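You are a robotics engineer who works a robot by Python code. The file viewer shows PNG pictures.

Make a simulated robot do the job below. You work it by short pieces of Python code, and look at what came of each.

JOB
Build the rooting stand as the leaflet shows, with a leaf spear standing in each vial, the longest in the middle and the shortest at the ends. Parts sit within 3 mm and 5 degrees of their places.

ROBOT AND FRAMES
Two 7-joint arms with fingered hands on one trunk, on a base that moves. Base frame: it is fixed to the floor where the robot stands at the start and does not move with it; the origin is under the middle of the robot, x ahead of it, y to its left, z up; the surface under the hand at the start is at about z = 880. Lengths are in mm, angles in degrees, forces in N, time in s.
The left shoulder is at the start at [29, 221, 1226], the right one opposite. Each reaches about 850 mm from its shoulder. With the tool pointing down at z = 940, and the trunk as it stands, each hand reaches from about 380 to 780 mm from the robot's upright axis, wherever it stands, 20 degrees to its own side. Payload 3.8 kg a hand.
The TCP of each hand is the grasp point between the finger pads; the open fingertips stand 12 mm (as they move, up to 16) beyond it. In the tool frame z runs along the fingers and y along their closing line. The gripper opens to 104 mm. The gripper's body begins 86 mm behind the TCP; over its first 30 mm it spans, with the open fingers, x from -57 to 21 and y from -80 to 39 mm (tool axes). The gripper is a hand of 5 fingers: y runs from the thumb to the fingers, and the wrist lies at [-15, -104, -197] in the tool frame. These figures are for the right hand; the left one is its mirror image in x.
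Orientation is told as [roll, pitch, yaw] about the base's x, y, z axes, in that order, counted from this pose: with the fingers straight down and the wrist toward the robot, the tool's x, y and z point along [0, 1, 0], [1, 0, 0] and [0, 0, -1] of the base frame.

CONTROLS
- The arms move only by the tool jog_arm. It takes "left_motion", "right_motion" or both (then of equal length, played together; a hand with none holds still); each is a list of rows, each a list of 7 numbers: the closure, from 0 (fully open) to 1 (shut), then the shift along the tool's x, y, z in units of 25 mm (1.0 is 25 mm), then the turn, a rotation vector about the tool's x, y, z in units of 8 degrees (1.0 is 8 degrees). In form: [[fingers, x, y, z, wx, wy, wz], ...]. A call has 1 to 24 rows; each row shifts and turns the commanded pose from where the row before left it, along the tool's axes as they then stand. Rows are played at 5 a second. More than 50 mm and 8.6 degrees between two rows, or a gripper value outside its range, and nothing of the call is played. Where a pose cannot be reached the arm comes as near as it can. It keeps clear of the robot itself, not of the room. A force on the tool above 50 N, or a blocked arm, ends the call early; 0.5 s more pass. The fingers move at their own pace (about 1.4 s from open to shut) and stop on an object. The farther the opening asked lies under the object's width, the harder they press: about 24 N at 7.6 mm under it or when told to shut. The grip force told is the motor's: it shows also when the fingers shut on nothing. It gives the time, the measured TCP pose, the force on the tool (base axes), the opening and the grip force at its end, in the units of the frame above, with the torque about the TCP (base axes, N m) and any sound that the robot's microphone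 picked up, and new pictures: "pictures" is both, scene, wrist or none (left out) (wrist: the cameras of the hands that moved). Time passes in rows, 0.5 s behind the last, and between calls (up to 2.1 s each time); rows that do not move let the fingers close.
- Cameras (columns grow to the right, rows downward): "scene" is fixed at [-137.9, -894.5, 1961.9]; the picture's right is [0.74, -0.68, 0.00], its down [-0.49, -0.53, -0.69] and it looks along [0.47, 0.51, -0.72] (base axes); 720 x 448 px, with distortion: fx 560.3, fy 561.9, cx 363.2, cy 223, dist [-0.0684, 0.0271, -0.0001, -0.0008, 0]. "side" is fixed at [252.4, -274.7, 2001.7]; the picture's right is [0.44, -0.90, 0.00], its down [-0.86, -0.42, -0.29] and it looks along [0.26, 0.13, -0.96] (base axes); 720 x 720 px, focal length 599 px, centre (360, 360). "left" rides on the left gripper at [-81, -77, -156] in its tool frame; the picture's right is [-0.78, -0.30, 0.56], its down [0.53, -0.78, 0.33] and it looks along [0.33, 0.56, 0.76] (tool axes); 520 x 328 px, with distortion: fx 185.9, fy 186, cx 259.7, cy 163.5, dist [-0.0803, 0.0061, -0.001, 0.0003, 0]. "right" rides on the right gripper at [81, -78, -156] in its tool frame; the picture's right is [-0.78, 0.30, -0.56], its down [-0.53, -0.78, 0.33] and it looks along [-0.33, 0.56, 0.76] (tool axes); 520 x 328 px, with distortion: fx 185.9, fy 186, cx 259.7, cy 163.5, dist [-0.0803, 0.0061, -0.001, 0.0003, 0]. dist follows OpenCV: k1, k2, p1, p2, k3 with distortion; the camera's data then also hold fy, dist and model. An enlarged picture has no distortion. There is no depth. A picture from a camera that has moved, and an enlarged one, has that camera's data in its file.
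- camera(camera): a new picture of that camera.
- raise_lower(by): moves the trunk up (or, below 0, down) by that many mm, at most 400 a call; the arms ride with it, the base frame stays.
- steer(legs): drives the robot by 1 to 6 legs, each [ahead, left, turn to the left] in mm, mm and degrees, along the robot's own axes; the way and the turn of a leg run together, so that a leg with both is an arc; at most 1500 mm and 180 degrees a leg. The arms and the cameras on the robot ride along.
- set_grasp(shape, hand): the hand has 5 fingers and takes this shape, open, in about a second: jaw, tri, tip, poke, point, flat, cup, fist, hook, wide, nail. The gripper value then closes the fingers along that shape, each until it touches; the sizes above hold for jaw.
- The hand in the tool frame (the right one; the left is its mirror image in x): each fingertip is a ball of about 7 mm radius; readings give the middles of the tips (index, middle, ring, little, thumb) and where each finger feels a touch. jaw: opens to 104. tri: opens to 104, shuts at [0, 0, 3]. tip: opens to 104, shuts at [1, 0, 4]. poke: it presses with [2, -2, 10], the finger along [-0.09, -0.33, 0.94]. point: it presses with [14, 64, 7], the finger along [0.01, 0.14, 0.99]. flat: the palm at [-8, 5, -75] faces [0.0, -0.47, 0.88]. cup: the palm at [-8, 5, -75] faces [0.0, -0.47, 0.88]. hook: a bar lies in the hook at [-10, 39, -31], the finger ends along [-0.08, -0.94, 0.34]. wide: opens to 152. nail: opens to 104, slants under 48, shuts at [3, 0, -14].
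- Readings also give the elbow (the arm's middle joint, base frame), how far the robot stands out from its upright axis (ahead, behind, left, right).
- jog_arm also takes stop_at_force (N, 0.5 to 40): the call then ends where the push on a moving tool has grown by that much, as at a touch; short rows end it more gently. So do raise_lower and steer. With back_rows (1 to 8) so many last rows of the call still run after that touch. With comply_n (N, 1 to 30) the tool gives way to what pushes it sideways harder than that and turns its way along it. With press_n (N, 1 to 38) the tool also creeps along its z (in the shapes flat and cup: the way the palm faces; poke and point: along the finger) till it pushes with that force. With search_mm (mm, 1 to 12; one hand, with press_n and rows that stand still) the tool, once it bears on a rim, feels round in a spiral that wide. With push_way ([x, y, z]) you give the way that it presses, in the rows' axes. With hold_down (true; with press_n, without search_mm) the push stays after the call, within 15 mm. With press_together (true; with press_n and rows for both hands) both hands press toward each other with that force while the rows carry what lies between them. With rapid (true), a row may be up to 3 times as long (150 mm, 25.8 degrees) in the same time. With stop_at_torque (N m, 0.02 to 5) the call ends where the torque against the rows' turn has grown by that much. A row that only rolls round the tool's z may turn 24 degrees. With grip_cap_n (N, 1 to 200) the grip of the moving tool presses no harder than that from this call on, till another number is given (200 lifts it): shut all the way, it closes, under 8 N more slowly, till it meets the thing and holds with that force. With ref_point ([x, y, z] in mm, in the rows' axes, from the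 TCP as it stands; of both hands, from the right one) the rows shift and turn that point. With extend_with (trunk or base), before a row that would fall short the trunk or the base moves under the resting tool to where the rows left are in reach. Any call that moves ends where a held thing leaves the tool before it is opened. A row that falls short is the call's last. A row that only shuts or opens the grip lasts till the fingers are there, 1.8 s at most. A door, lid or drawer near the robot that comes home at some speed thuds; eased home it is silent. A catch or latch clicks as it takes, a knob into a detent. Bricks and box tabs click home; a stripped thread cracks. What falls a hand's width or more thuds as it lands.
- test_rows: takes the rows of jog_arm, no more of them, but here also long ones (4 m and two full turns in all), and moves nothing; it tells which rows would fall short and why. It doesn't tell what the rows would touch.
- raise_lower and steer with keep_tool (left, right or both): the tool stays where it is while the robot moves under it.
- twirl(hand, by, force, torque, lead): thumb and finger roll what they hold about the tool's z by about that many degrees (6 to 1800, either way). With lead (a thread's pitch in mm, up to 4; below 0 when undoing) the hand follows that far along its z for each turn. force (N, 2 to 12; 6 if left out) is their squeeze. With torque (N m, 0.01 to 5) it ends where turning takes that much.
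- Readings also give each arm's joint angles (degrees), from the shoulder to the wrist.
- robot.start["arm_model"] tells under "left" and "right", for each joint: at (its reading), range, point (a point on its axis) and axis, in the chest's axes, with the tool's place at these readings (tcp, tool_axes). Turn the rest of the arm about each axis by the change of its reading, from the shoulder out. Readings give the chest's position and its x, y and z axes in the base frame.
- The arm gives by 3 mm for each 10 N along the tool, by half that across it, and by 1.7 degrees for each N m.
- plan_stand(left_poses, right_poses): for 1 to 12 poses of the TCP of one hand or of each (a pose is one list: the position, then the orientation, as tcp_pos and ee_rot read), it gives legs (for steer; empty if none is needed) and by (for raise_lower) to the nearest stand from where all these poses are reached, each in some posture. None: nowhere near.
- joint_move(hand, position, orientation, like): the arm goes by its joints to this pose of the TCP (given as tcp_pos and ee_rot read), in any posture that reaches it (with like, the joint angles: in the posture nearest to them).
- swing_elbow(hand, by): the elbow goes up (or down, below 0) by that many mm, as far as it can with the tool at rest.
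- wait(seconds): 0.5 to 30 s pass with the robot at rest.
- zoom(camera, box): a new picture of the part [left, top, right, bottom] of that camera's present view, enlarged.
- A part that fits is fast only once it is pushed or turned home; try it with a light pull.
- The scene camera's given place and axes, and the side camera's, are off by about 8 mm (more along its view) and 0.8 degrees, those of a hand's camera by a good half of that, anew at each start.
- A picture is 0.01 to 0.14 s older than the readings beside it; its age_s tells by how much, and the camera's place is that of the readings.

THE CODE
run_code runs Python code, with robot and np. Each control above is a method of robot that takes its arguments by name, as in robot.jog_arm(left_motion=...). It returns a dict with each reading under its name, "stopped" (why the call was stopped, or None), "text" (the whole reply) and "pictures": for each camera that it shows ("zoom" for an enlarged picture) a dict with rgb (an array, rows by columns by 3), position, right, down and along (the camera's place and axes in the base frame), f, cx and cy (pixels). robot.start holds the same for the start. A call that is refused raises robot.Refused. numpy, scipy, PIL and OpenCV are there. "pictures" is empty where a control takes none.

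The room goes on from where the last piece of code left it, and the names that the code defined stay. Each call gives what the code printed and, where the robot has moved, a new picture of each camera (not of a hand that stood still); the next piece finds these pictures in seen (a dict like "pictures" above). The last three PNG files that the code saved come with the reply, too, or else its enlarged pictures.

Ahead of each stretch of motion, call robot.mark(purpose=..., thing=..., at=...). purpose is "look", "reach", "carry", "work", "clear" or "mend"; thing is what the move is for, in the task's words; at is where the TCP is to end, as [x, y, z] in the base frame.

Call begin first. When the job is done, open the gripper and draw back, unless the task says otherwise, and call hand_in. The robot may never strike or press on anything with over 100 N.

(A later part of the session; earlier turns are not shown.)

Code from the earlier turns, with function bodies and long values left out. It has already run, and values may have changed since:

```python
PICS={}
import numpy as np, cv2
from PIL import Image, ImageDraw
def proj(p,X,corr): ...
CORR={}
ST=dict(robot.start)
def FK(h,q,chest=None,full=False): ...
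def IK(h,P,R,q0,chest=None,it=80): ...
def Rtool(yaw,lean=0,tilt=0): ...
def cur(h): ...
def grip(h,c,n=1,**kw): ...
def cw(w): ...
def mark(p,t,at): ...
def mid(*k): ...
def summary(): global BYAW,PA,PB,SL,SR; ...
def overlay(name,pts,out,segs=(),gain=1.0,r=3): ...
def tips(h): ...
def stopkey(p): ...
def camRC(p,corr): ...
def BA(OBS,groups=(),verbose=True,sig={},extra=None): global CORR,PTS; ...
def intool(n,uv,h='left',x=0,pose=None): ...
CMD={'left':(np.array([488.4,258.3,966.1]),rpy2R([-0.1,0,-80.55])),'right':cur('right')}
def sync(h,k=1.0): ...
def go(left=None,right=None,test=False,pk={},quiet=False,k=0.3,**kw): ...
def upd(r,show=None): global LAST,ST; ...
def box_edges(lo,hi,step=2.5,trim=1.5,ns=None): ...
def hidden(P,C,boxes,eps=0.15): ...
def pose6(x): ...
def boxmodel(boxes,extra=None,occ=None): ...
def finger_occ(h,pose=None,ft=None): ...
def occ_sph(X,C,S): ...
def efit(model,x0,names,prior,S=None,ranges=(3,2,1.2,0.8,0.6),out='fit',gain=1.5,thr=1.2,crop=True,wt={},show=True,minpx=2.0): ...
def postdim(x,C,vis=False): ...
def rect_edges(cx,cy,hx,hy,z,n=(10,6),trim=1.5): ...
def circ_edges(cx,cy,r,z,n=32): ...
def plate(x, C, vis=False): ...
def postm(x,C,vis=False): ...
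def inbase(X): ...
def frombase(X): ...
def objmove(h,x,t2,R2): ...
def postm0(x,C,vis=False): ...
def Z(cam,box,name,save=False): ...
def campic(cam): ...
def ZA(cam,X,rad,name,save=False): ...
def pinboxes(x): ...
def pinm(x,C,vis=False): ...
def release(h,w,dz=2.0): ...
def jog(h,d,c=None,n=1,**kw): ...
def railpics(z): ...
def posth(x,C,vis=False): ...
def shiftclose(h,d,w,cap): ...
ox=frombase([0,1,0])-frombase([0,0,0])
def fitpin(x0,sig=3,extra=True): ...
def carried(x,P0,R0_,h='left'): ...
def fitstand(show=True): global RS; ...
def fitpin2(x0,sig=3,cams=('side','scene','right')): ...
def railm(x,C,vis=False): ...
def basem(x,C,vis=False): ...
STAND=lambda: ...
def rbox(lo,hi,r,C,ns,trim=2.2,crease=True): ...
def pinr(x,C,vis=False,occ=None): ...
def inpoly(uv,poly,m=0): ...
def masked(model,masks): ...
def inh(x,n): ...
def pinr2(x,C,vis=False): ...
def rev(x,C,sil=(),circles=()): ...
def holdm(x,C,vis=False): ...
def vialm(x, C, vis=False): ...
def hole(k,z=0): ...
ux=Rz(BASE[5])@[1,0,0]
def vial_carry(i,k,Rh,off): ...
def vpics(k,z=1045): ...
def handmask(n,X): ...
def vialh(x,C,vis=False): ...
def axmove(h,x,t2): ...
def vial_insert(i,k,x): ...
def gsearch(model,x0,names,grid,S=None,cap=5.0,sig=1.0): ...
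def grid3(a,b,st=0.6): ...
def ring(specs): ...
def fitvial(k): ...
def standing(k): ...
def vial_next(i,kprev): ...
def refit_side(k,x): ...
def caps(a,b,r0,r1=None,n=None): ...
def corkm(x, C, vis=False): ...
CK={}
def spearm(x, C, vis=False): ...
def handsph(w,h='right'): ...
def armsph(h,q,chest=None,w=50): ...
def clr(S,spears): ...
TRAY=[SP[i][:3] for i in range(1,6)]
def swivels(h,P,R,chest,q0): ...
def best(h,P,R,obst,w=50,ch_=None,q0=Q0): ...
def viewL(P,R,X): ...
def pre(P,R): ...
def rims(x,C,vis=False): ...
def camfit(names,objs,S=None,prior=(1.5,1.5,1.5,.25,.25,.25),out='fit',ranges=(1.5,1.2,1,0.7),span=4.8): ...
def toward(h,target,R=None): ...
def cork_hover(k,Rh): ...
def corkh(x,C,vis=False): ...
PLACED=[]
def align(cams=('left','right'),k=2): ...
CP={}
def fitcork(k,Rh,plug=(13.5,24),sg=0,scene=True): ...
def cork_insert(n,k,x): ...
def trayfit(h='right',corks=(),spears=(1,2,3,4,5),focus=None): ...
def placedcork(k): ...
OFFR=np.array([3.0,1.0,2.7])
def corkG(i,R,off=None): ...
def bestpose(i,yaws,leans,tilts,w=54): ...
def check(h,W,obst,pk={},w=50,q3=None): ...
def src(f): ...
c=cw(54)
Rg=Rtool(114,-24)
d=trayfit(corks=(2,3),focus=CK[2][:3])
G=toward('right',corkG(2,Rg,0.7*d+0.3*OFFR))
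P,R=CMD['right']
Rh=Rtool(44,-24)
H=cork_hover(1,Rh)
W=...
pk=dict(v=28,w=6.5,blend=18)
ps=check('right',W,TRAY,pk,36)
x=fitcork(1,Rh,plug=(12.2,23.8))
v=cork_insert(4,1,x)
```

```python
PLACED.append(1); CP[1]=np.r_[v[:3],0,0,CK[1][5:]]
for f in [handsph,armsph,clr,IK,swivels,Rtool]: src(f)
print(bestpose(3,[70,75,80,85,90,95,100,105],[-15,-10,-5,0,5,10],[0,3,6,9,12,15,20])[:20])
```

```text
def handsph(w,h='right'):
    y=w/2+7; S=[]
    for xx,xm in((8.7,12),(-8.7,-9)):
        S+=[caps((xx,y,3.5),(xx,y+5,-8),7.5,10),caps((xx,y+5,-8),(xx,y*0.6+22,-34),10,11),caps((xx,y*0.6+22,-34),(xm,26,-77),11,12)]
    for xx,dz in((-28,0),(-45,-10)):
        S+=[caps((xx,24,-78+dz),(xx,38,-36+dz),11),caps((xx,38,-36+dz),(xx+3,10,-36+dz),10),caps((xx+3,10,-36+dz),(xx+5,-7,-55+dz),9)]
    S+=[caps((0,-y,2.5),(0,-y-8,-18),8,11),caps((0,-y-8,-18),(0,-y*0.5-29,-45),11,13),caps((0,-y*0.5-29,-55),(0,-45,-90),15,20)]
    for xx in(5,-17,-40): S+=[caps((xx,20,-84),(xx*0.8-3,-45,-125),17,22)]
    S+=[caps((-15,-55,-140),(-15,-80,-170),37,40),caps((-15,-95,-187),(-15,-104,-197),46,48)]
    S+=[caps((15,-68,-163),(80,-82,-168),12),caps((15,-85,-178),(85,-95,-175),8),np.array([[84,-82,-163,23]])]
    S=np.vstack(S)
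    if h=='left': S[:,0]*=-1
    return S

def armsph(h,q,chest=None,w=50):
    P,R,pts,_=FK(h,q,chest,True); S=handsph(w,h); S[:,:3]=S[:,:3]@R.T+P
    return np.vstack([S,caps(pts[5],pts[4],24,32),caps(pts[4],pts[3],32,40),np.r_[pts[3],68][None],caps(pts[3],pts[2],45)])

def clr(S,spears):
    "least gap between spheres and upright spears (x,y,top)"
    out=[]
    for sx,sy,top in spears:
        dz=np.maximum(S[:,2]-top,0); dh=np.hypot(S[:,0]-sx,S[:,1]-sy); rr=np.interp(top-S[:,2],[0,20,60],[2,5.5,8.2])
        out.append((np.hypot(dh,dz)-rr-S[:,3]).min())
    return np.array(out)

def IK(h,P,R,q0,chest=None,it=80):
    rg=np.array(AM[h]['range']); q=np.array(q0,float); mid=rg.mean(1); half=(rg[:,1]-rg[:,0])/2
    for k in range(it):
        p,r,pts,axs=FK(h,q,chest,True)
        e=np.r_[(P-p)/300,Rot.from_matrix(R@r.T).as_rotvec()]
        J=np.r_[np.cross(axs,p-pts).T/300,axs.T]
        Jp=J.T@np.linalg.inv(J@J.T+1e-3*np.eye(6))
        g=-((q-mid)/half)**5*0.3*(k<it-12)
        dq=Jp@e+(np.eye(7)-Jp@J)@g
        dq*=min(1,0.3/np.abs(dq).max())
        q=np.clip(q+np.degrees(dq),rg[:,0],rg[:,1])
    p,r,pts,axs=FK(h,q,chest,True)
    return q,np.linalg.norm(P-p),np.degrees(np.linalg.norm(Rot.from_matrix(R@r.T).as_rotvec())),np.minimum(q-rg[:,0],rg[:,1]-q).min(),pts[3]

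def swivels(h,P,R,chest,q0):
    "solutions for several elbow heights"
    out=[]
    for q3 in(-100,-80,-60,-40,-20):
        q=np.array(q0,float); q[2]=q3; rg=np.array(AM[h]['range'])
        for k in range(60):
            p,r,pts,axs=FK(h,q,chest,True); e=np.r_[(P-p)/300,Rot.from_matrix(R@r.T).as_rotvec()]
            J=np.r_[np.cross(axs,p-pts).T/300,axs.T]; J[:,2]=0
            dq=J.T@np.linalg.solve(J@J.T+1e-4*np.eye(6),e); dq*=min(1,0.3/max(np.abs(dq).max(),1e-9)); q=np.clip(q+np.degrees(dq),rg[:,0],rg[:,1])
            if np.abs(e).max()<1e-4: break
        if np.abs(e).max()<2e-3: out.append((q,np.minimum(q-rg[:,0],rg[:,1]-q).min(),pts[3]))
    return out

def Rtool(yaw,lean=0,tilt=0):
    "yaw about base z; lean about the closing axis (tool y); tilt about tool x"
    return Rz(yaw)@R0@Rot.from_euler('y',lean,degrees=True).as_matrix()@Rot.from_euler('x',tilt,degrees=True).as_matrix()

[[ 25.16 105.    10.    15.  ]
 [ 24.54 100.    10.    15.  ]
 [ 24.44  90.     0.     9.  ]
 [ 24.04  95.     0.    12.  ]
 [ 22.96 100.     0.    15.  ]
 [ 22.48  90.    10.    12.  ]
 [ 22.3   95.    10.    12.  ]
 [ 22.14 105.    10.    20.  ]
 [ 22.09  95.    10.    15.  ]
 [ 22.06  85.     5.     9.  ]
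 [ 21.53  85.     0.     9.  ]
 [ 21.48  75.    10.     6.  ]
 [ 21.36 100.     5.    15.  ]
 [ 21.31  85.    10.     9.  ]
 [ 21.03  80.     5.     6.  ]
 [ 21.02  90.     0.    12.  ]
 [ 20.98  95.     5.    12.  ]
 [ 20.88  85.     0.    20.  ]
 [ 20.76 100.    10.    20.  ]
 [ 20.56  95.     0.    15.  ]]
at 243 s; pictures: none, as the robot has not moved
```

```python
P,R=CMD['right']; Rg=Rtool(92,0,10); G=corkG(3,Rg); print(G)
W=[(P+[0,0,48],R,c),([520,-290,1135],Rtool(60,-10,4),c),([625,-420,1170],Rtool(82,-3,9),c),(G+[8,-8,255],Rg,c),(G+[8,-4,170],Rg,c),(G+[3,0,80],Rg,c),(G+[0,0,26],Rg,c),(G,Rg,c)]
pk=dict(v=30,w=7,blend=28)
ps=check('right',W,TRAY,pk,54)
print([p[0].round().tolist() for p in ps])
for dz in (0,26,80,170,255):
    for q,mg,el in swivels('right',G+[0,0,dz],Rg,None,[68,29,-54,35,87,-79,-81]):
        S=armsph('right',q,None,54); S[:,:3]+=OFFR; print(dz,q.round(),round(mg),el.round(),clr(S,TRAY).round())
go(right=W[:5],pk=pk,test=True)
```

```text
[ 727.56 -420.32  906.47]
check: 30 rows, joint margin 15, error 0.0, max q2 62, clearance [200, 225, 236, 239, 238, 214, 190, 169, 149, 132, 115, 95, 79, 69, 48, 29, 16, 13, 28, 47, 47, 44, 41, 37, 34, 32, 30, 29, 25, 22]
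[[421.0, -82.0, 1026.0], [422.0, -84.0, 1047.0], [430.0, -101.0, 1068.0], [442.0, -126.0, 1077.0], [454.0, -151.0, 1086.0], [466.0, -176.0, 1095.0], [478.0, -201.0, 1104.0], [490.0, -227.0, 1113.0], [502.0, -252.0, 1122.0], [514.0, -277.0, 1130.0], [529.0, -300.0, 1138.0], [547.0, -323.0, 1144.0], [565.0, -345.0, 1150.0], [582.0, -367.0, 1156.0], [600.0, -389.0, 1162.0], [620.0, -410.0, 1167.0], [647.0, -421.0, 1168.0], [675.0, -424.0, 1166.0], [704.0, -426.0, 1164.0], [730.0, -427.0, 1153.0], [736.0, -427.0, 1125.0], [736.0, -425.0, 1096.0], [735.0, -424.0, 1067.0], [733.0, -423.0, 1037.0], [732.0, -421.0, 1008.0], [730.0, -420.0, 979.0], [729.0, -420.0, 950.0], [728.0, -420.0, 928.0], [728.0, -420.0, 914.0], [728.0, -420.0, 906.0]]
0 [  87.   36. -100.   42.  124.  -71.  -81.] 40 [ 432. -562. 1190.] [54. 30. 25. 25. 29.]
0 [ 80.  36. -80.  42. 108. -76. -79.] 39 [ 428. -563. 1166.] [54. 30. 25. 25. 24.]
0 [ 72.  33. -60.  42.  91. -82. -78.] 33 [ 424. -556. 1142.] [54. 30. 25. 25. 22.]
0 [ 66.  29. -40.  42.  74. -88. -78.] 27 [ 420. -542. 1120.] [54. 30. 25. 25. 23.]
0 [ 62.  23. -20.  42.  56. -94. -81.] 21 [ 418. -520. 1102.] [54. 30. 25. 25. 27.]
26 [  90.   37. -100.   45.  124.  -73.  -79.] 40 [ 431. -569. 1202.] [54. 30. 30. 38. 46.]
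26 [ 82.  37. -80.  45. 108. -78. -76.] 37 [ 427. -569. 1176.] [54. 30. 30. 38. 40.]
26 [ 74.  35. -60.  45.  92. -84. -75.] 31 [ 424. -563. 1151.] [54. 30. 30. 38. 36.]
26 [ 68.  30. -40.  45.  75. -90. -76.] 25 [ 422. -547. 1127.] [54. 30. 30. 38. 34.]
26 [ 63.  23. -20.  45.  57. -97. -79.] 18 [ 420. -523. 1108.] [54. 30. 30. 38. 35.]
80 [  96.   39. -100.   48.  123.  -77.  -76.] 38 [ 429. -576. 1226.] [54. 30. 38. 41. 78.]
80 [ 87.  39. -80.  48. 108. -82. -73.] 33 [ 428. -576. 1199.] [54. 30. 38. 41. 78.]
80 [ 79.  36. -60.  48.  93. -88. -72.] 27 [ 427. -569. 1172.] [54. 30. 38. 41. 74.]
80 [ 72.  31. -40.  48.  76. -95. -73.] 20 [ 426. -552. 1146.] [54. 30. 38. 41. 69.]
80 [  67.   24.  -20.   48.   58. -102.  -76.] 13 [ 426. -526. 1126.] [54. 30. 38. 41. 66.]
170 [ 105.   38. -100.   46.  124.  -85.  -72.] 30 [ 427. -572. 1265.] [60. 35. 52. 57. 86.]
170 [ 96.  38. -80.  46. 109. -91. -70.] 24 [ 430. -571. 1238.] [60. 35. 52. 57. 86.]
170 [ 88.  35. -60.  46.  93. -97. -69.] 18 [ 433. -563. 1213.] [60. 35. 52. 57. 86.]
170 [  81.   31.  -40.   46.   77. -103.  -69.] 12 [ 437. -546. 1189.] [60. 35. 52. 57. 86.]
170 [  77.   24.  -20.   46.   58. -110.  -72.] 5 [ 439. -520. 1171.] [60. 35. 52. 57. 86.]
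255 [ 112.   31. -100.   35.  126.  -95.  -73.] 20 [ 429. -543. 1300.] [ 92.  47. 110. 117. 114.]
255 [105.  31. -80.  35. 109. -99. -71.] 16 [ 434. -542. 1281.] [ 92.  47. 110. 117. 114.]
255 [  99.   30.  -60.   35.   92. -104.  -70.] 11 [ 439. -535. 1263.] [ 92.  47. 110. 117. 114.]
255 [  94.   26.  -40.   35.   74. -110.  -70.] 5 [ 443. -522. 1247.] [ 92.  47. 110. 117. 114.]
255 [  91.   20.  -20.   35.   54. -115.  -73.] 0 [ 446. -503. 1236.] [ 92.  47. 110. 117. 114.]
right 24 rows: every row is in reach
at 243 s; pictures: scene, side
```

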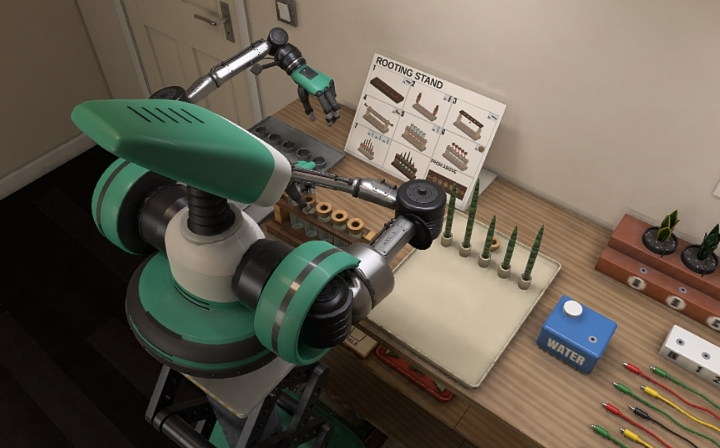

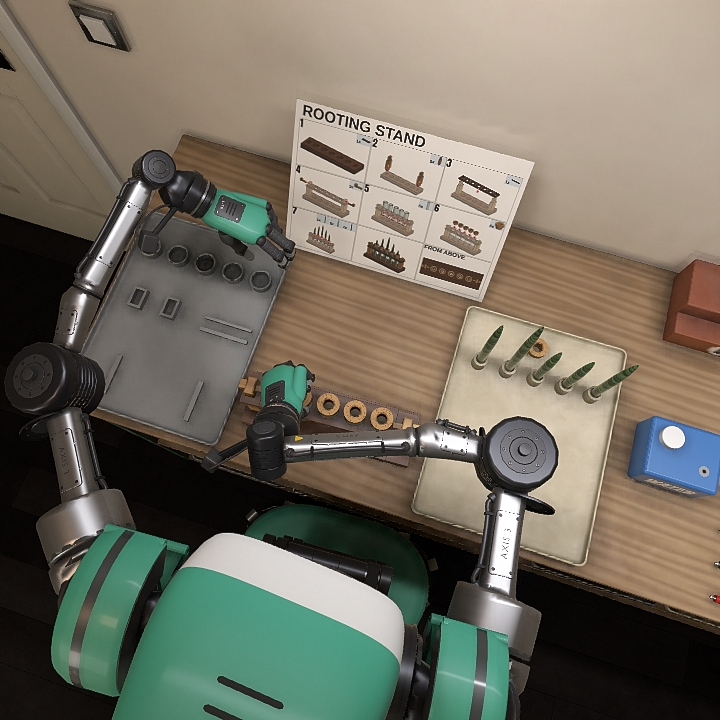

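```python
mark('clear','cork 4',P+[0,0,48]); grip('right',cw(54))
P,R=CMD['right']
W=[(P+[0,0,48],R,c),([515,-290,1130],Rtool(60,-10,4),c),([600,-440,1165],Rtool(80,-3,9),c),([690,-460,1165],Rg,c),(G+[10,-16,215],Rg,c),(G+[5,-2,110],Rg,c)]
pk=dict(v=34,w=7,blend=28)
ps=check('right',W,TRAY,pk,54)
if len(ps)<=24:
    mark('reach','cork 5',G); r=go(right=W,pk=pk,k=0.2)
    q=np.array(ST['right_joint angles']); S=armsph('right',q,None,54); S[:,:3]+=OFFR; print(clr(S,TRAY).round())
    ZA('scene',[700,-450,1030],150,'a1',True); ZA('side',[700,-450,1030],150,'a2',True)
```

```text
right P [421.5, -80.6, 1017.2] rot [-20.8, -0.5, 43.8] F [0.14, -0.13, 0.63] T [0.01, -0.01, 0.01] w 53.8 g 0.1 q [90, 7, -91, 114, 44, -98, 66]
check: 24 rows, joint margin 15, error 0.0, max q2 66, clearance [200, 227, 236, 241, 225, 198, 172, 150, 130, 113, 94, 81, 65, 52, 38, 28, 30, 31, 42, 45, 41, 38, 36, 35]
right P [730.2, -423.2, 1017.1] rot [-0.2, 9.9, 91.9] F [-0.1, -0.1, -0.2] T [0.0, 0.01, 0.01] w 53.8 g 0.0 q [84, 37, -64, 47, 96, -90, -72]
  meas-cmd [-2.36 -0.88  0.63]
[59. 35. 47. 46. 79.]
at 251 s; pictures: scene, right, side, a1.png, a2.png
```

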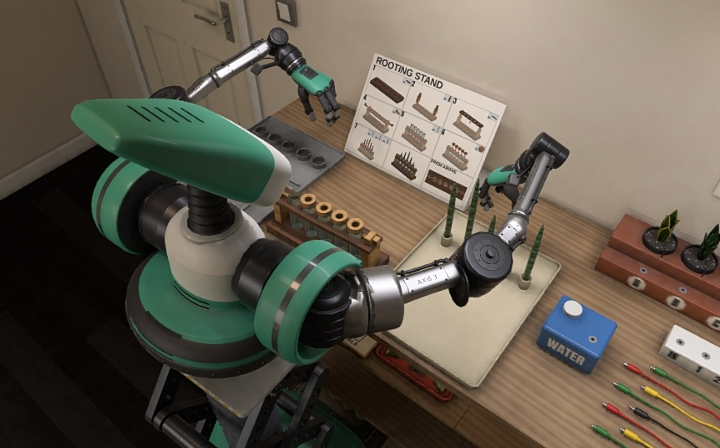

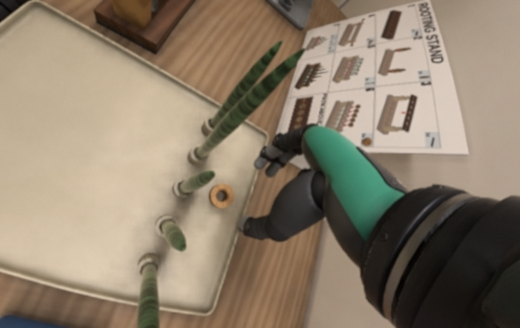

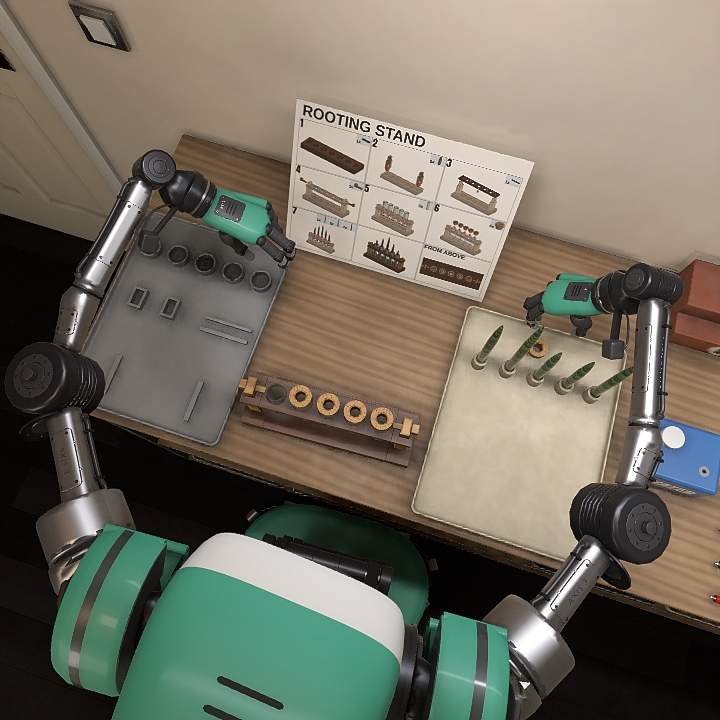

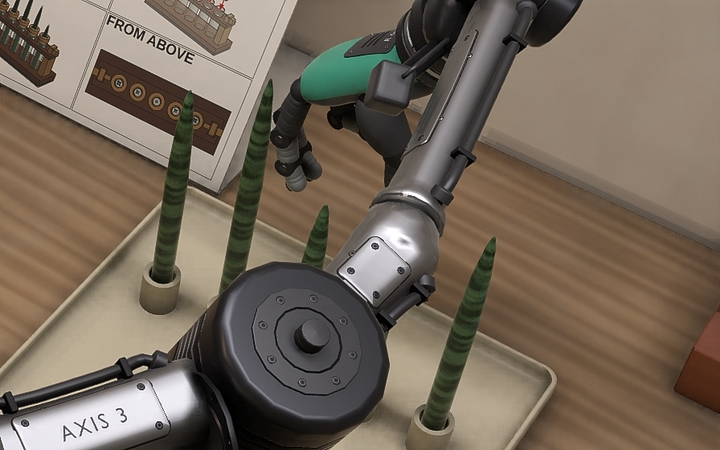

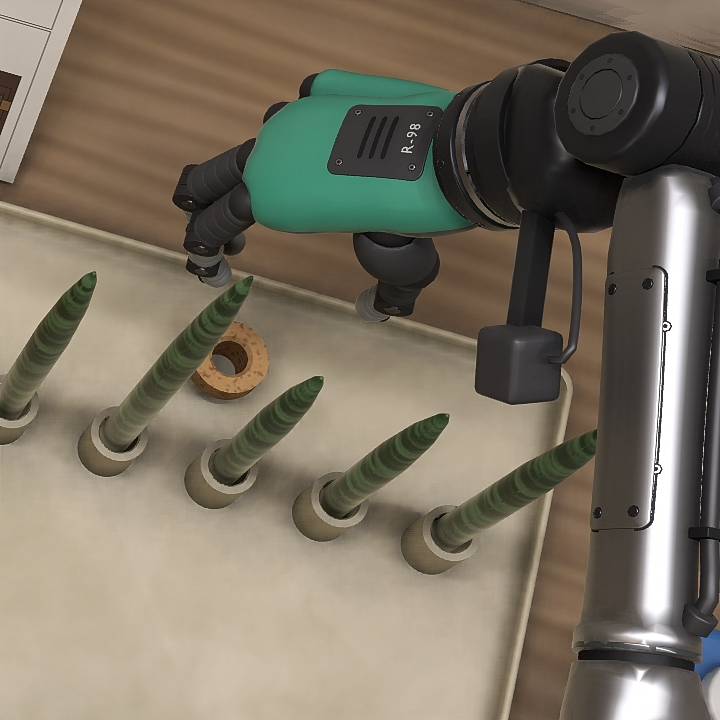

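```python
d=trayfit(corks=(3,),focus=CK[3][:3]); placedcork(1)
def drawS(n,S,out):
    p=PICS[n]; R_,C=camRC(p,CORR); uv=proj(p,S[:,:3],CORR); rr=S[:,3]*p['f']/((S[:,:3]-C)@R_[:,2])
    im=Image.fromarray(p['rgb'].astype(np.uint8)); D=ImageDraw.Draw(im)
    for (a,b),r_ in zip(uv,rr): D.ellipse([a-r_,b-r_,a+r_,b+r_],outline=(0,255,255))
    im.save(out+'.png')
q=np.array(ST['right_joint angles']); S=armsph('right',q,None,54); S[:,:3]+=OFFR
drawS('a1',S[::2],'m1'); drawS('a2',S[::2],'m2')
P_,R_,pts,_=FK('right',q,None,True); print(pts.round())
qf,e,er,mg,el=IK('right',G,Rg,q); P_,R_,pts,_=FK('right',qf,None,True); print(qf.round(),pts.round())
for q_,mg,el in swivels('right',G,Rg,None,qf):
    pts=FK('right',q_,None,True)[2]+OFFR; a,b=pts[5],pts[4]; t=np.linspace(0,1,50)[:,None]; L=a+(b-a)*t
    print(q_.round(),[ (L[np.linalg.norm(L-T,axis=1).argmin()]-T).round().tolist() for T in TRAY[3:]])
```

```text
ra 239 med|e| 0.06 mm;  rb 368 med|e| 0.28 mm;  rc 565 med|e| 0.46 mm;
  camfit right [ 4.75 -0.85  1.29  0.22 -0.3  -0.19] TCP offset in world [2.47 3.46 1.04]
  ss 125 med|e| 0.06 mm;  cs 126 med|e| 0.09 mm;  lk 75 med|e| 0.30 mm;
cork in 1 [  1.76   1.12 113.5 ] [1022.07    0.25   -0.11]
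[[ 142. -402. 1223.]
 [ 157. -470. 1223.]
 [ 235. -507. 1211.]
 [ 431. -569. 1191.]
 [ 540. -562. 1196.]
 [ 749. -491. 1228.]
 [ 748. -466. 1179.]]
[ 72.  34. -60.  44.  92. -82. -77.] [[ 142. -402. 1223.]
 [ 157. -470. 1223.]
 [ 233. -504. 1196.]
 [ 424. -559. 1142.]
 [ 532. -554. 1126.]
 [ 745. -488. 1119.]
 [ 744. -463. 1070.]]
[  88.   36. -100.   44.  124.  -71.  -81.] [[21.0, -8.0, 75.0], [-5.0, 41.0, 39.0]]
[ 79.  36. -80.  44. 108. -76. -78.] [[11.0, -11.0, 72.0], [-10.0, 39.0, 33.0]]
[ 72.  34. -60.  44.  92. -82. -77.] [[6.0, -11.0, 66.0], [-11.0, 41.0, 26.0]]
[ 66.  30. -40.  44.  75. -88. -78.] [[-4.0, -9.0, 60.0], [-12.0, 45.0, 20.0]]
[ 61.  23. -20.  44.  56. -94. -81.] [[-9.0, -4.0, 55.0], [-8.0, 52.0, 16.0]]
at 251 s; pictures: fit0.png, m1.png, m2.png
```

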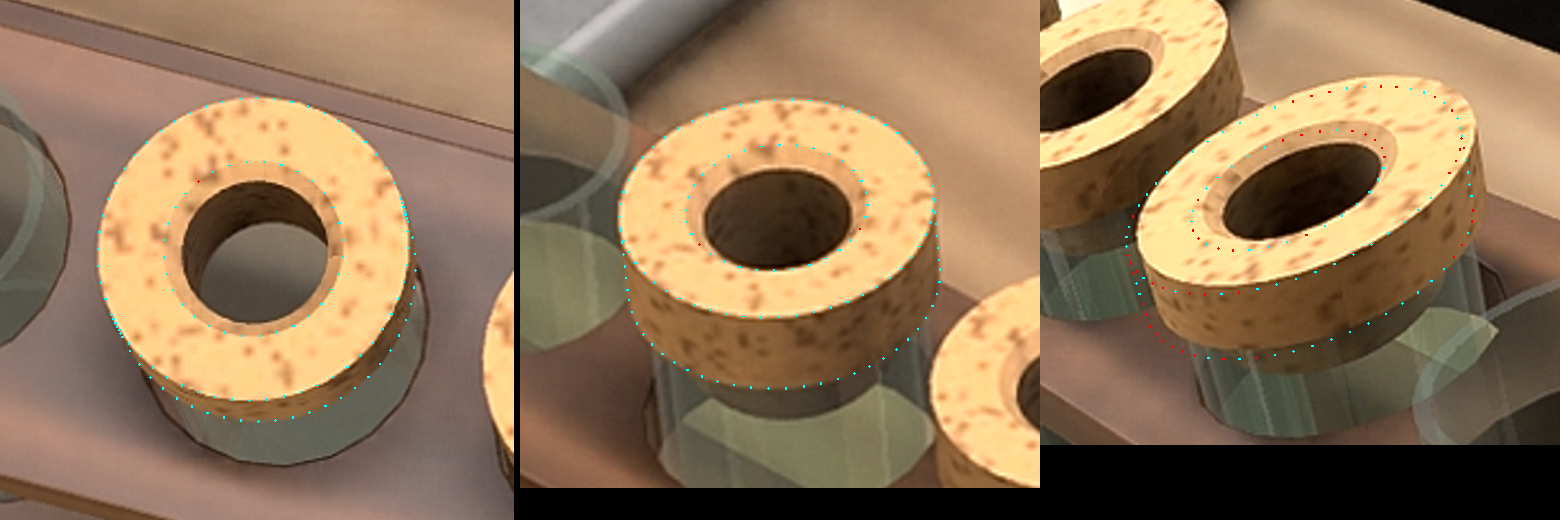

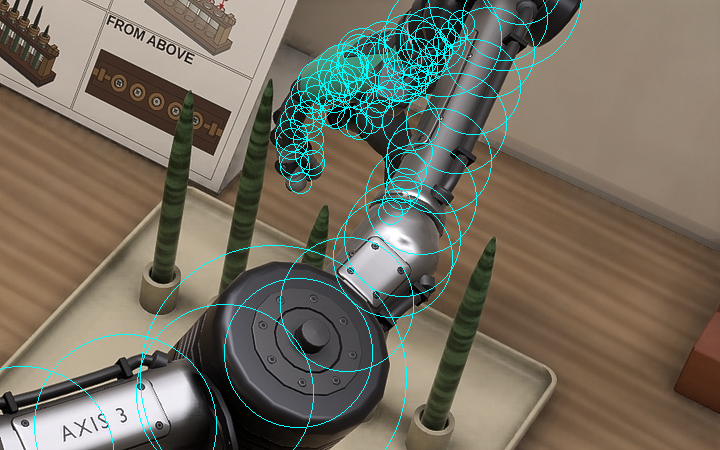

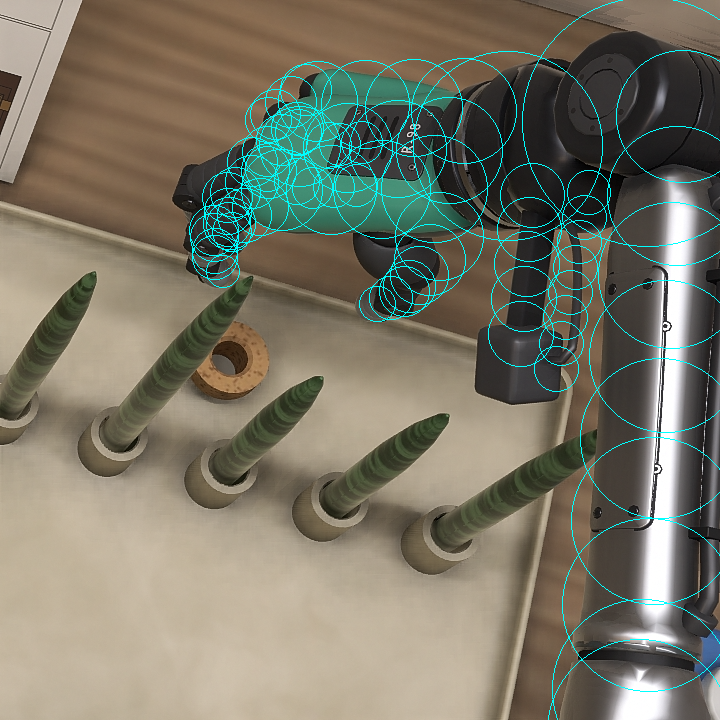

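```python
res=[]
for yaw in (70,75,80,85,90,95):
    for lean in (-5,0,5,10,15):
        for tilt in (0,3,5,7,10):
            R_=Rtool(yaw,lean,tilt); G_=corkG(3,R_,d); qq,e,er,mg,el=IK('right',G_,R_,q,it=25)
            S=armsph('right',qq,None,54); S[:,:3]+=d; cc=clr(S,TRAY); res.append((tilt,yaw,lean,cc.min(),*cc,mg,qq[2],qq[5]))
res=np.array(res)
for t_ in (0,3,5,7,10):
    a=res[res[:,0]==t_]; print(a[np.argsort(-a[:,3])][:4].round())
```

```text
[[  0.  95.  10.  15.  45.  15.  23.  18.  15.   0. -60. -94.]
 [  0.  90.  15.  11.  43.  11.  13.  19.  11.   0. -60. -95.]
 [  0.  95.   5.   8.  55.  31.  32.   9.   8.   5. -57. -91.]
 [  0.  90.  10.   8.  53.  26.  27.  14.   8.   2. -58. -92.]]
[[  3.  95.  10.  16.  44.  16.  25.  18.  24.   0. -61. -94.]
 [  3.  90.  10.  15.  52.  26.  28.  15.  17.   3. -60. -91.]
 [  3.  85.  15.  15.  49.  20.  17.  22.  15.   0. -60. -93.]
 [  3.  85.  10.  12.  62.  38.  33.  13.  12.   4. -58. -89.]]
[[  5.  90.  10.  17.  52.  27.  29.  17.  23.   4. -61. -91.]
 [  5.  85.  15.  17.  49.  20.  17.  24.  21.   0. -61. -93.]
 [  5.  95.  10.  16.  44.  16.  26.  19.  31.   0. -62. -94.]
 [  5.  80.  15.  16.  56.  29.  20.  23.  16.   0. -60. -90.]]
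[[  7.  90.  10.  20.  51.  27.  30.  20.  30.   4. -62. -91.]
 [  7.  80.  15.  20.  55.  28.  20.  26.  23.   0. -61. -90.]
 [  7.  85.  10.  19.  60.  37.  27.  19.  25.   4. -60. -89.]
 [  7.  75.  15.  18.  63.  38.  23.  26.  18.   0. -59. -88.]]
[[ 10.  90.  10.  25.  51.  27.  27.  25.  39.   5. -64. -91.]
 [ 10.  85.  10.  23.  59.  36.  23.  26.  36.   3. -62. -89.]
 [ 10.  75.  15.  22.  61.  36.  22.  29.  25.   4. -61. -88.]
 [ 10.  90.   0.  22.  55.  31.  24.  27.  22.  35. -63. -80.]]
at 251 s; pictures: none, as the robot has not moved
```

```python
Rg=Rtool(94,1.5,9); G=toward('right',corkG(3,Rg,0.7*d+0.3*OFFR)); print(G)
W=[(G+[0,0,24],Rg,c)]
check('right',W+[(G,Rg,c)],TRAY,dict(v=18),54)
mark('reach','cork 5',G); r=go(right=W,pk=dict(v=18,w=3),k=0.0)
q=np.array(ST['right_joint angles']); S=armsph('right',q,None,54); S[:,:3]+=OFFR; print(clr(S,TRAY).round())
ZA('scene',[700,-470,1030],130,'a1',True); ZA('side',[700,-470,1030],130,'a2',True)
d2=trayfit(corks=(3,),focus=CK[3][:3])
```

```text
[ 729.84 -421.39  907.16]
check: 9 rows, joint margin 26, error 0.0, max q2 36, clearance [34, 33, 33, 33, 32, 32, 26, 20, 17]
right P [729.9, -421.8, 931.2] rot [1.5, 9.2, 94.1] F [0.7, 0.3, -0.1] T [-0.01, 0.0, -0.01] w 53.8 g 0.1 q [77, 33, -63, 39, 95, -85, -80]
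  meas-cmd [ 0.06 -0.41  0.04]
[56. 33. 35. 37. 34.]
  ra 138 med|e| 0.05 mm;  rb 269 med|e| 0.17 mm;  rc 388 med|e| 0.42 mm;
  camfit right [ 4.48 -1.56  1.71  0.07 -0.18 -0.22] TCP offset in world [2.47 3.9  0.82]
at 253 s; pictures: scene, right, side, a1.png, a2.png, fit.png
```

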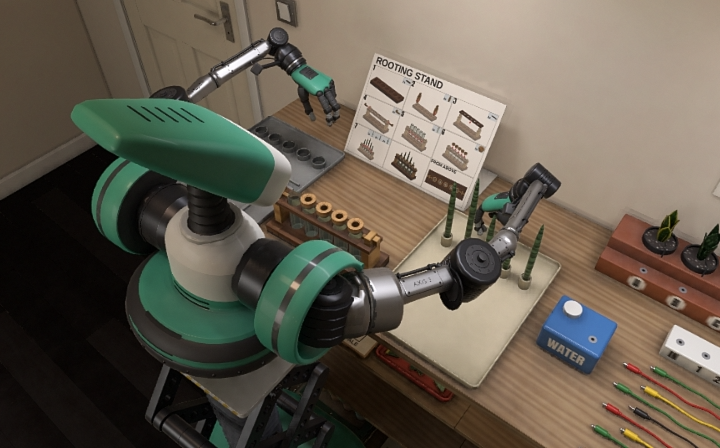

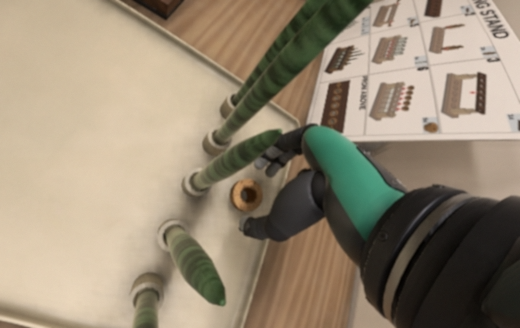

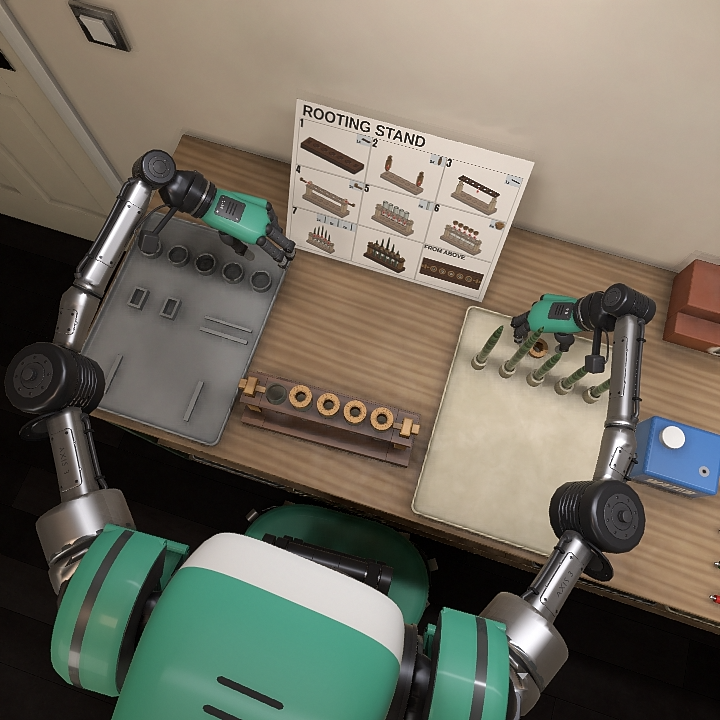

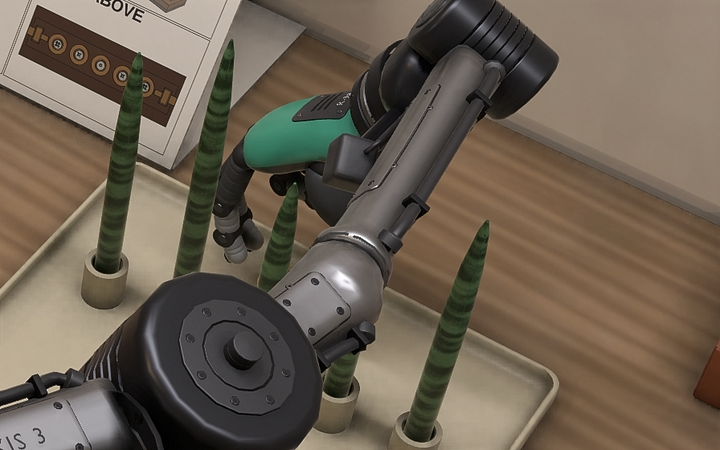

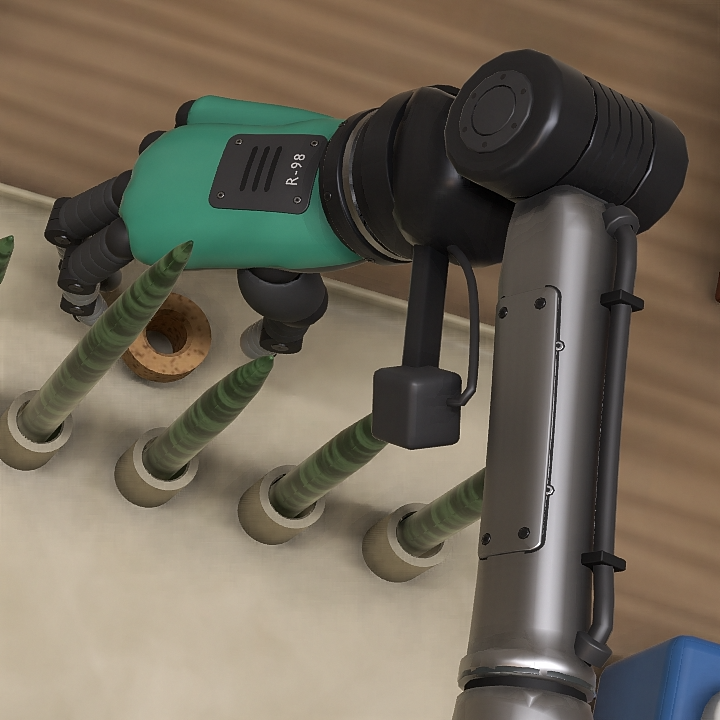

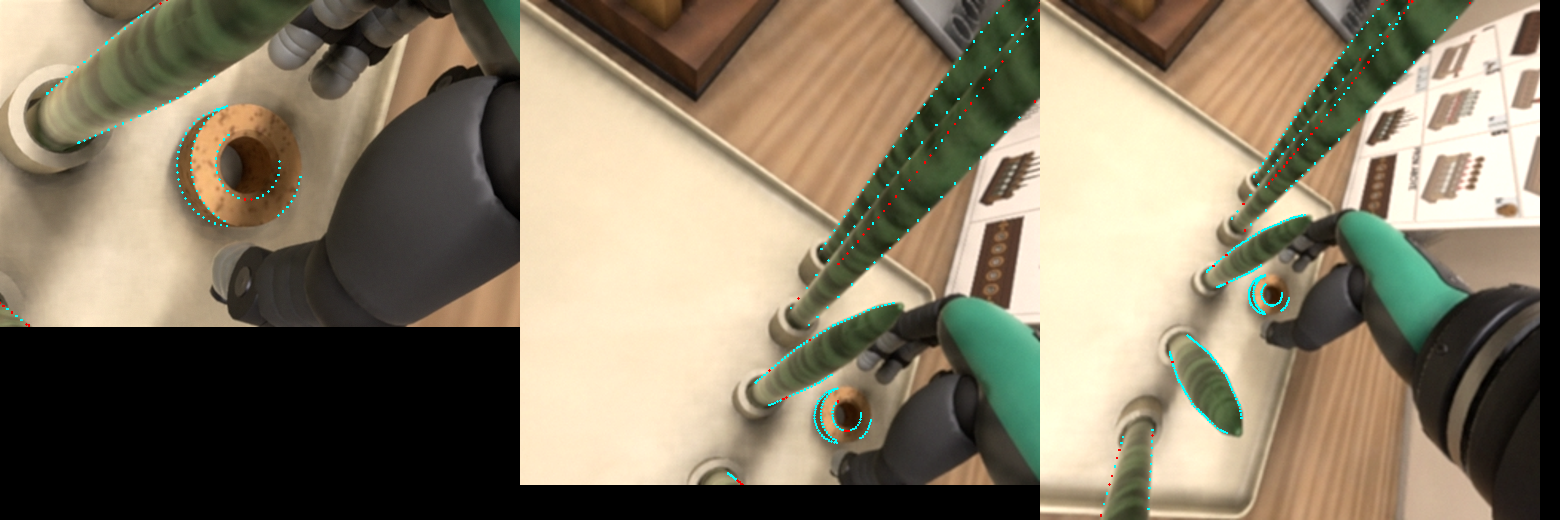

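```python
d=0.5*(d+d2); G=toward('right',corkG(3,Rg,0.8*d+0.2*OFFR)+[0,0,0.3]); print(G)
mark('reach','cork 5',G)
r=go(right=[(G,Rg,c)],pk=dict(v=8,w=3),k=0.0,stop_at_force=4)
if not r.get('stopped'):
    grip('right',1.0,grip_cap_n=12)
ZA('right',CK[3][:3],55,'g5',True); ZA('side',[700,-470,1000],130,'a2',True)
for yaw in (15,25,32,40,50):
    Rh=Rtool(yaw,1.5,9); H=cork_hover(0,Rh); qq,e,er,mg,el=IK('right',H,Rh,np.array([90,7,-91,114,44,-98,66.]),it=60); print(yaw,qq.round(),round(e),round(er),round(mg))
```

```text
[ 727.95 -422.11  908.17]
right P [727.4, -422.1, 908.6] rot [1.5, 9.2, 94.1] F [-0.3, 0.0, 0.0] T [0.01, 0.01, 0.0] w 53.8 g 0.1 q [74, 32, -63, 38, 95, -84, -81]
  meas-cmd [-0.55  0.01  0.43]
right P [727.5, -421.7, 908.8] rot [1.5, 9.2, 94.1] F [0.11, 0.32, -0.01] T [0.01, -0.02, 0.0] w 30.5 g 8.0 q [74, 32, -63, 38, 95, -84, -81]
  touch [[5.6, 13.8, 4.6], [-7.9, 15.2, 5.2], None, None, [-1.1, -21.9, 1.8]]
15 [108.   2. -97. 102.  75. -83.  99.] 0 0 25
25 [105.   5. -95. 103.  72. -81.  89.] 0 0 28
32 [103.   6. -93. 104.  71. -79.  81.] 0 0 29
40 [101.   8. -91. 104.  70. -77.  72.] 0 0 31
50 [ 98.  10. -89. 104.  71. -74.  60.] 0 0 33
at 256 s; pictures: scene, right, side, g5.png, a2.png
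```

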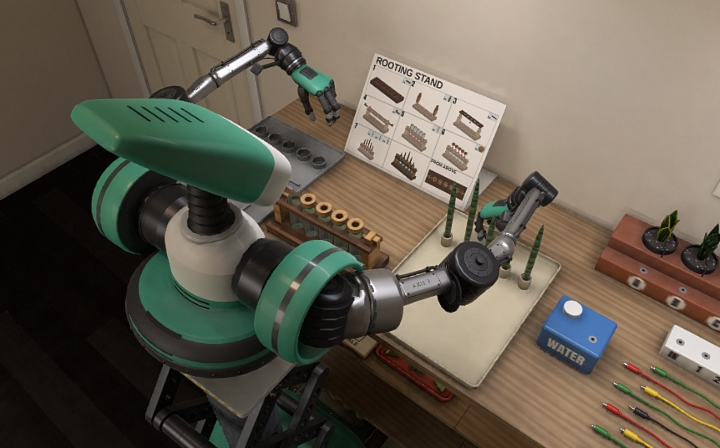

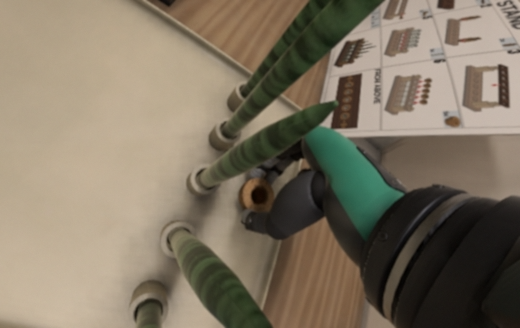

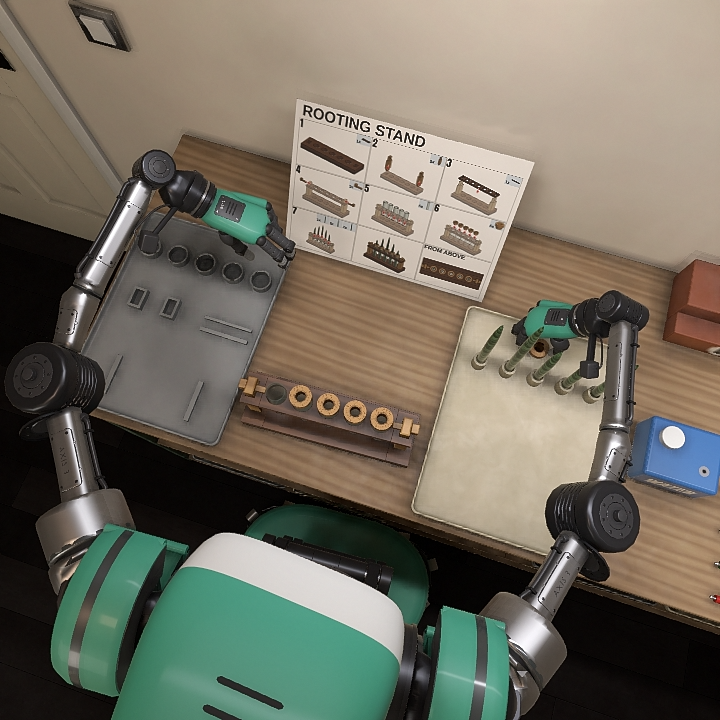

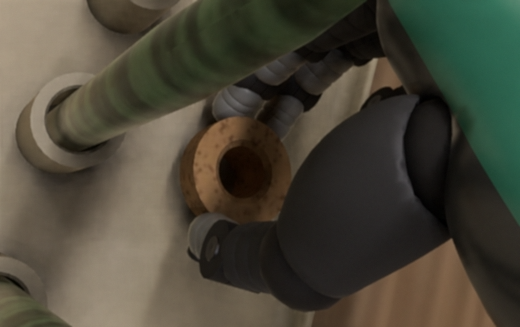

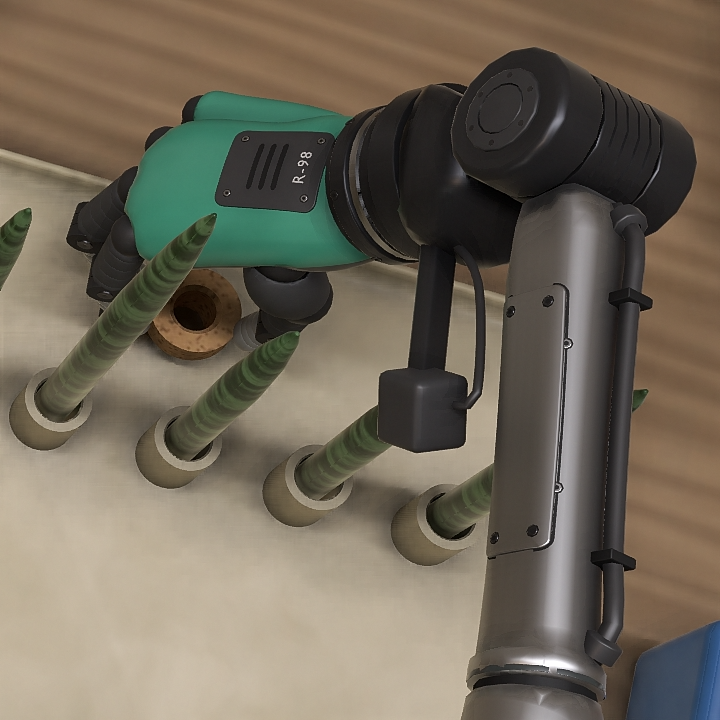

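```python
P,R=CMD['right']; Rh=Rtool(30,1.5,9); H=cork_hover(0,Rh); print(H)
mark('carry','cork 5',H-[0,0,20])
r=go(right=[(P+[1,0,40],R,1),(P+[5,-2,110],R,1)],pk=dict(v=20,w=3,vend=0.6),k=0.1)
wd=ST['right_opening'] if 'right_opening' in ST else None; print([k_ for k_ in ST if k_.startswith('right')])
W=[(P+[8,-18,220],R,1),([688,-462,1172],Rtool(90,1.5,9),1),([600,-440,1172],Rtool(78,1.5,9),1),([520,-270,1120],Rtool(55,1.5,9),1),(H+ux*14-ox*40+[0,0,36],Rtool(33,1.5,9),1),(H+[0,0,10],Rh,1),(H,Rh,1)]
pk=dict(v=36,w=6.5,blend=24)
ps=check('right',W,TRAY,pk,36)
print([ (inbase(p[0]).round().tolist()) for p in ps[-9:]])
```

```text
[ 412.19  -38.04 1037.87]
right P [731.1, -424.5, 1018.4] rot [1.5, 9.2, 94.1] F [0.0, 0.1, -0.2] T [0.02, 0.03, 0.0] w 28.3 g 12.2 q [85, 35, -64, 42, 97, -93, -75]
  touch [[5.8, 14.7, 4.1], [-8.8, 15.8, 5.4], None, None, [-1.4, -19.9, 1.8]]
  meas-cmd [-1.85 -0.39  0.23]
['right_tcp_pos', 'right_ee_rot', 'right_ft_force', 'right_ft_torque', 'right_width', 'right_finger_force', 'right_shape', 'right_fingertips', 'right_joint angles', 'right_elbow', 'right_mean force', "right joints allow a turn about the tool's z of", 'right_touch']
check: 23 rows, joint margin 14, error 0.0, max q2 64, clearance [37, 40, 44, 47, 42, 44, 41, 49, 55, 59, 72, 86, 96, 115, 138, 165, 193, 222, 215, 207, 202, 199, 195]
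[[49.0, -112.0, 202.0], [42.0, -78.0, 194.0], [35.0, -44.0, 187.0], [28.0, -10.0, 179.0], [20.0, 24.0, 172.0], [13.0, 57.0, 162.0], [5.0, 79.0, 149.0], [1.0, 92.0, 138.0], [0.0, 94.0, 129.0]]
at 258 s; pictures: scene, right, side
```

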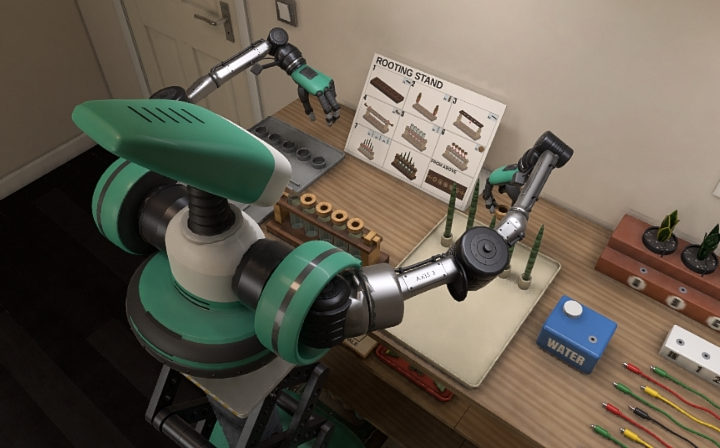

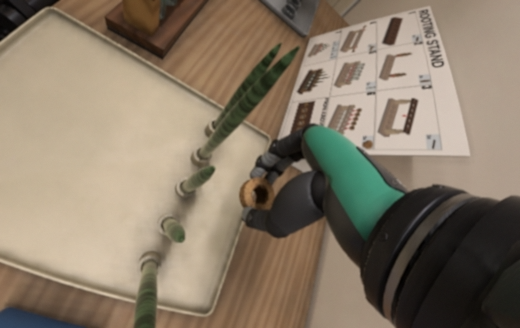

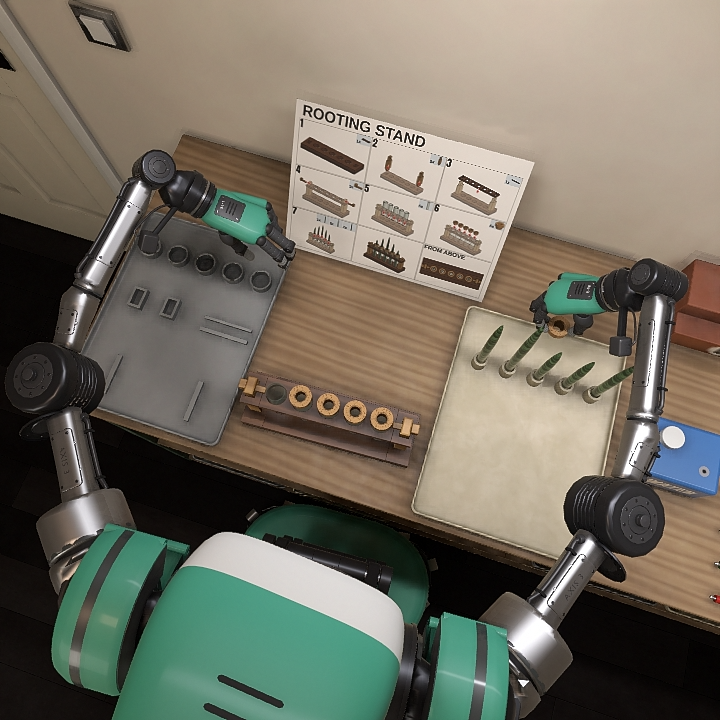

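```python
mark('carry','cork 5',H-[0,0,20])
r=go(right=W,pk=pk,k=0.2)
x=fitcork(0,Rh,plug=(12.2,23.8))
```

```text
right P [413.0, -38.0, 1037.2] rot [1.2, 8.9, 30.0] F [0.1, 0.1, 0.1] T [0.02, 0.01, -0.01] w 28.4 g 12.2 q [91, 6, -84, 104, 62, -90, 79]
  touch [[6.1, 14.2, 3.4], [-8.7, 16.2, 4.2], None, None, [-1.2, -20.0, 1.7]]
  meas-cmd [ 0.81  0.04 -0.67]
  lw 804 med|e| 0.55 mm;  lw2 426 med|e| 0.25 mm;
  camfit left [-0.97  2.21  0.94  0.13  0.01 -0.07] TCP offset in world [ 1.9   0.67 -0.99]
  rw 745 med|e| 0.22 mm;  rw2 254 med|e| 0.21 mm;
  camfit right [ 3.89 -1.25 -1.22 -0.16 -0.33 -0.14] TCP offset in world [ 1.66 -0.74  2.65]
  lk 70 med|e| 0.09 mm;  rk 86 med|e| 0.14 mm;  ck 88 med|e| 0.10 mm;
cork [ 414.11  -42.57 1040.7    -0.02    3.78   12.2    23.8 ] plug end - mouth [-0.28 -4.41  6.61] in tool [-3.04 -2.5  -0.53]
at 263 s; pictures: scene, right, side, fit0.png, fit.png
```

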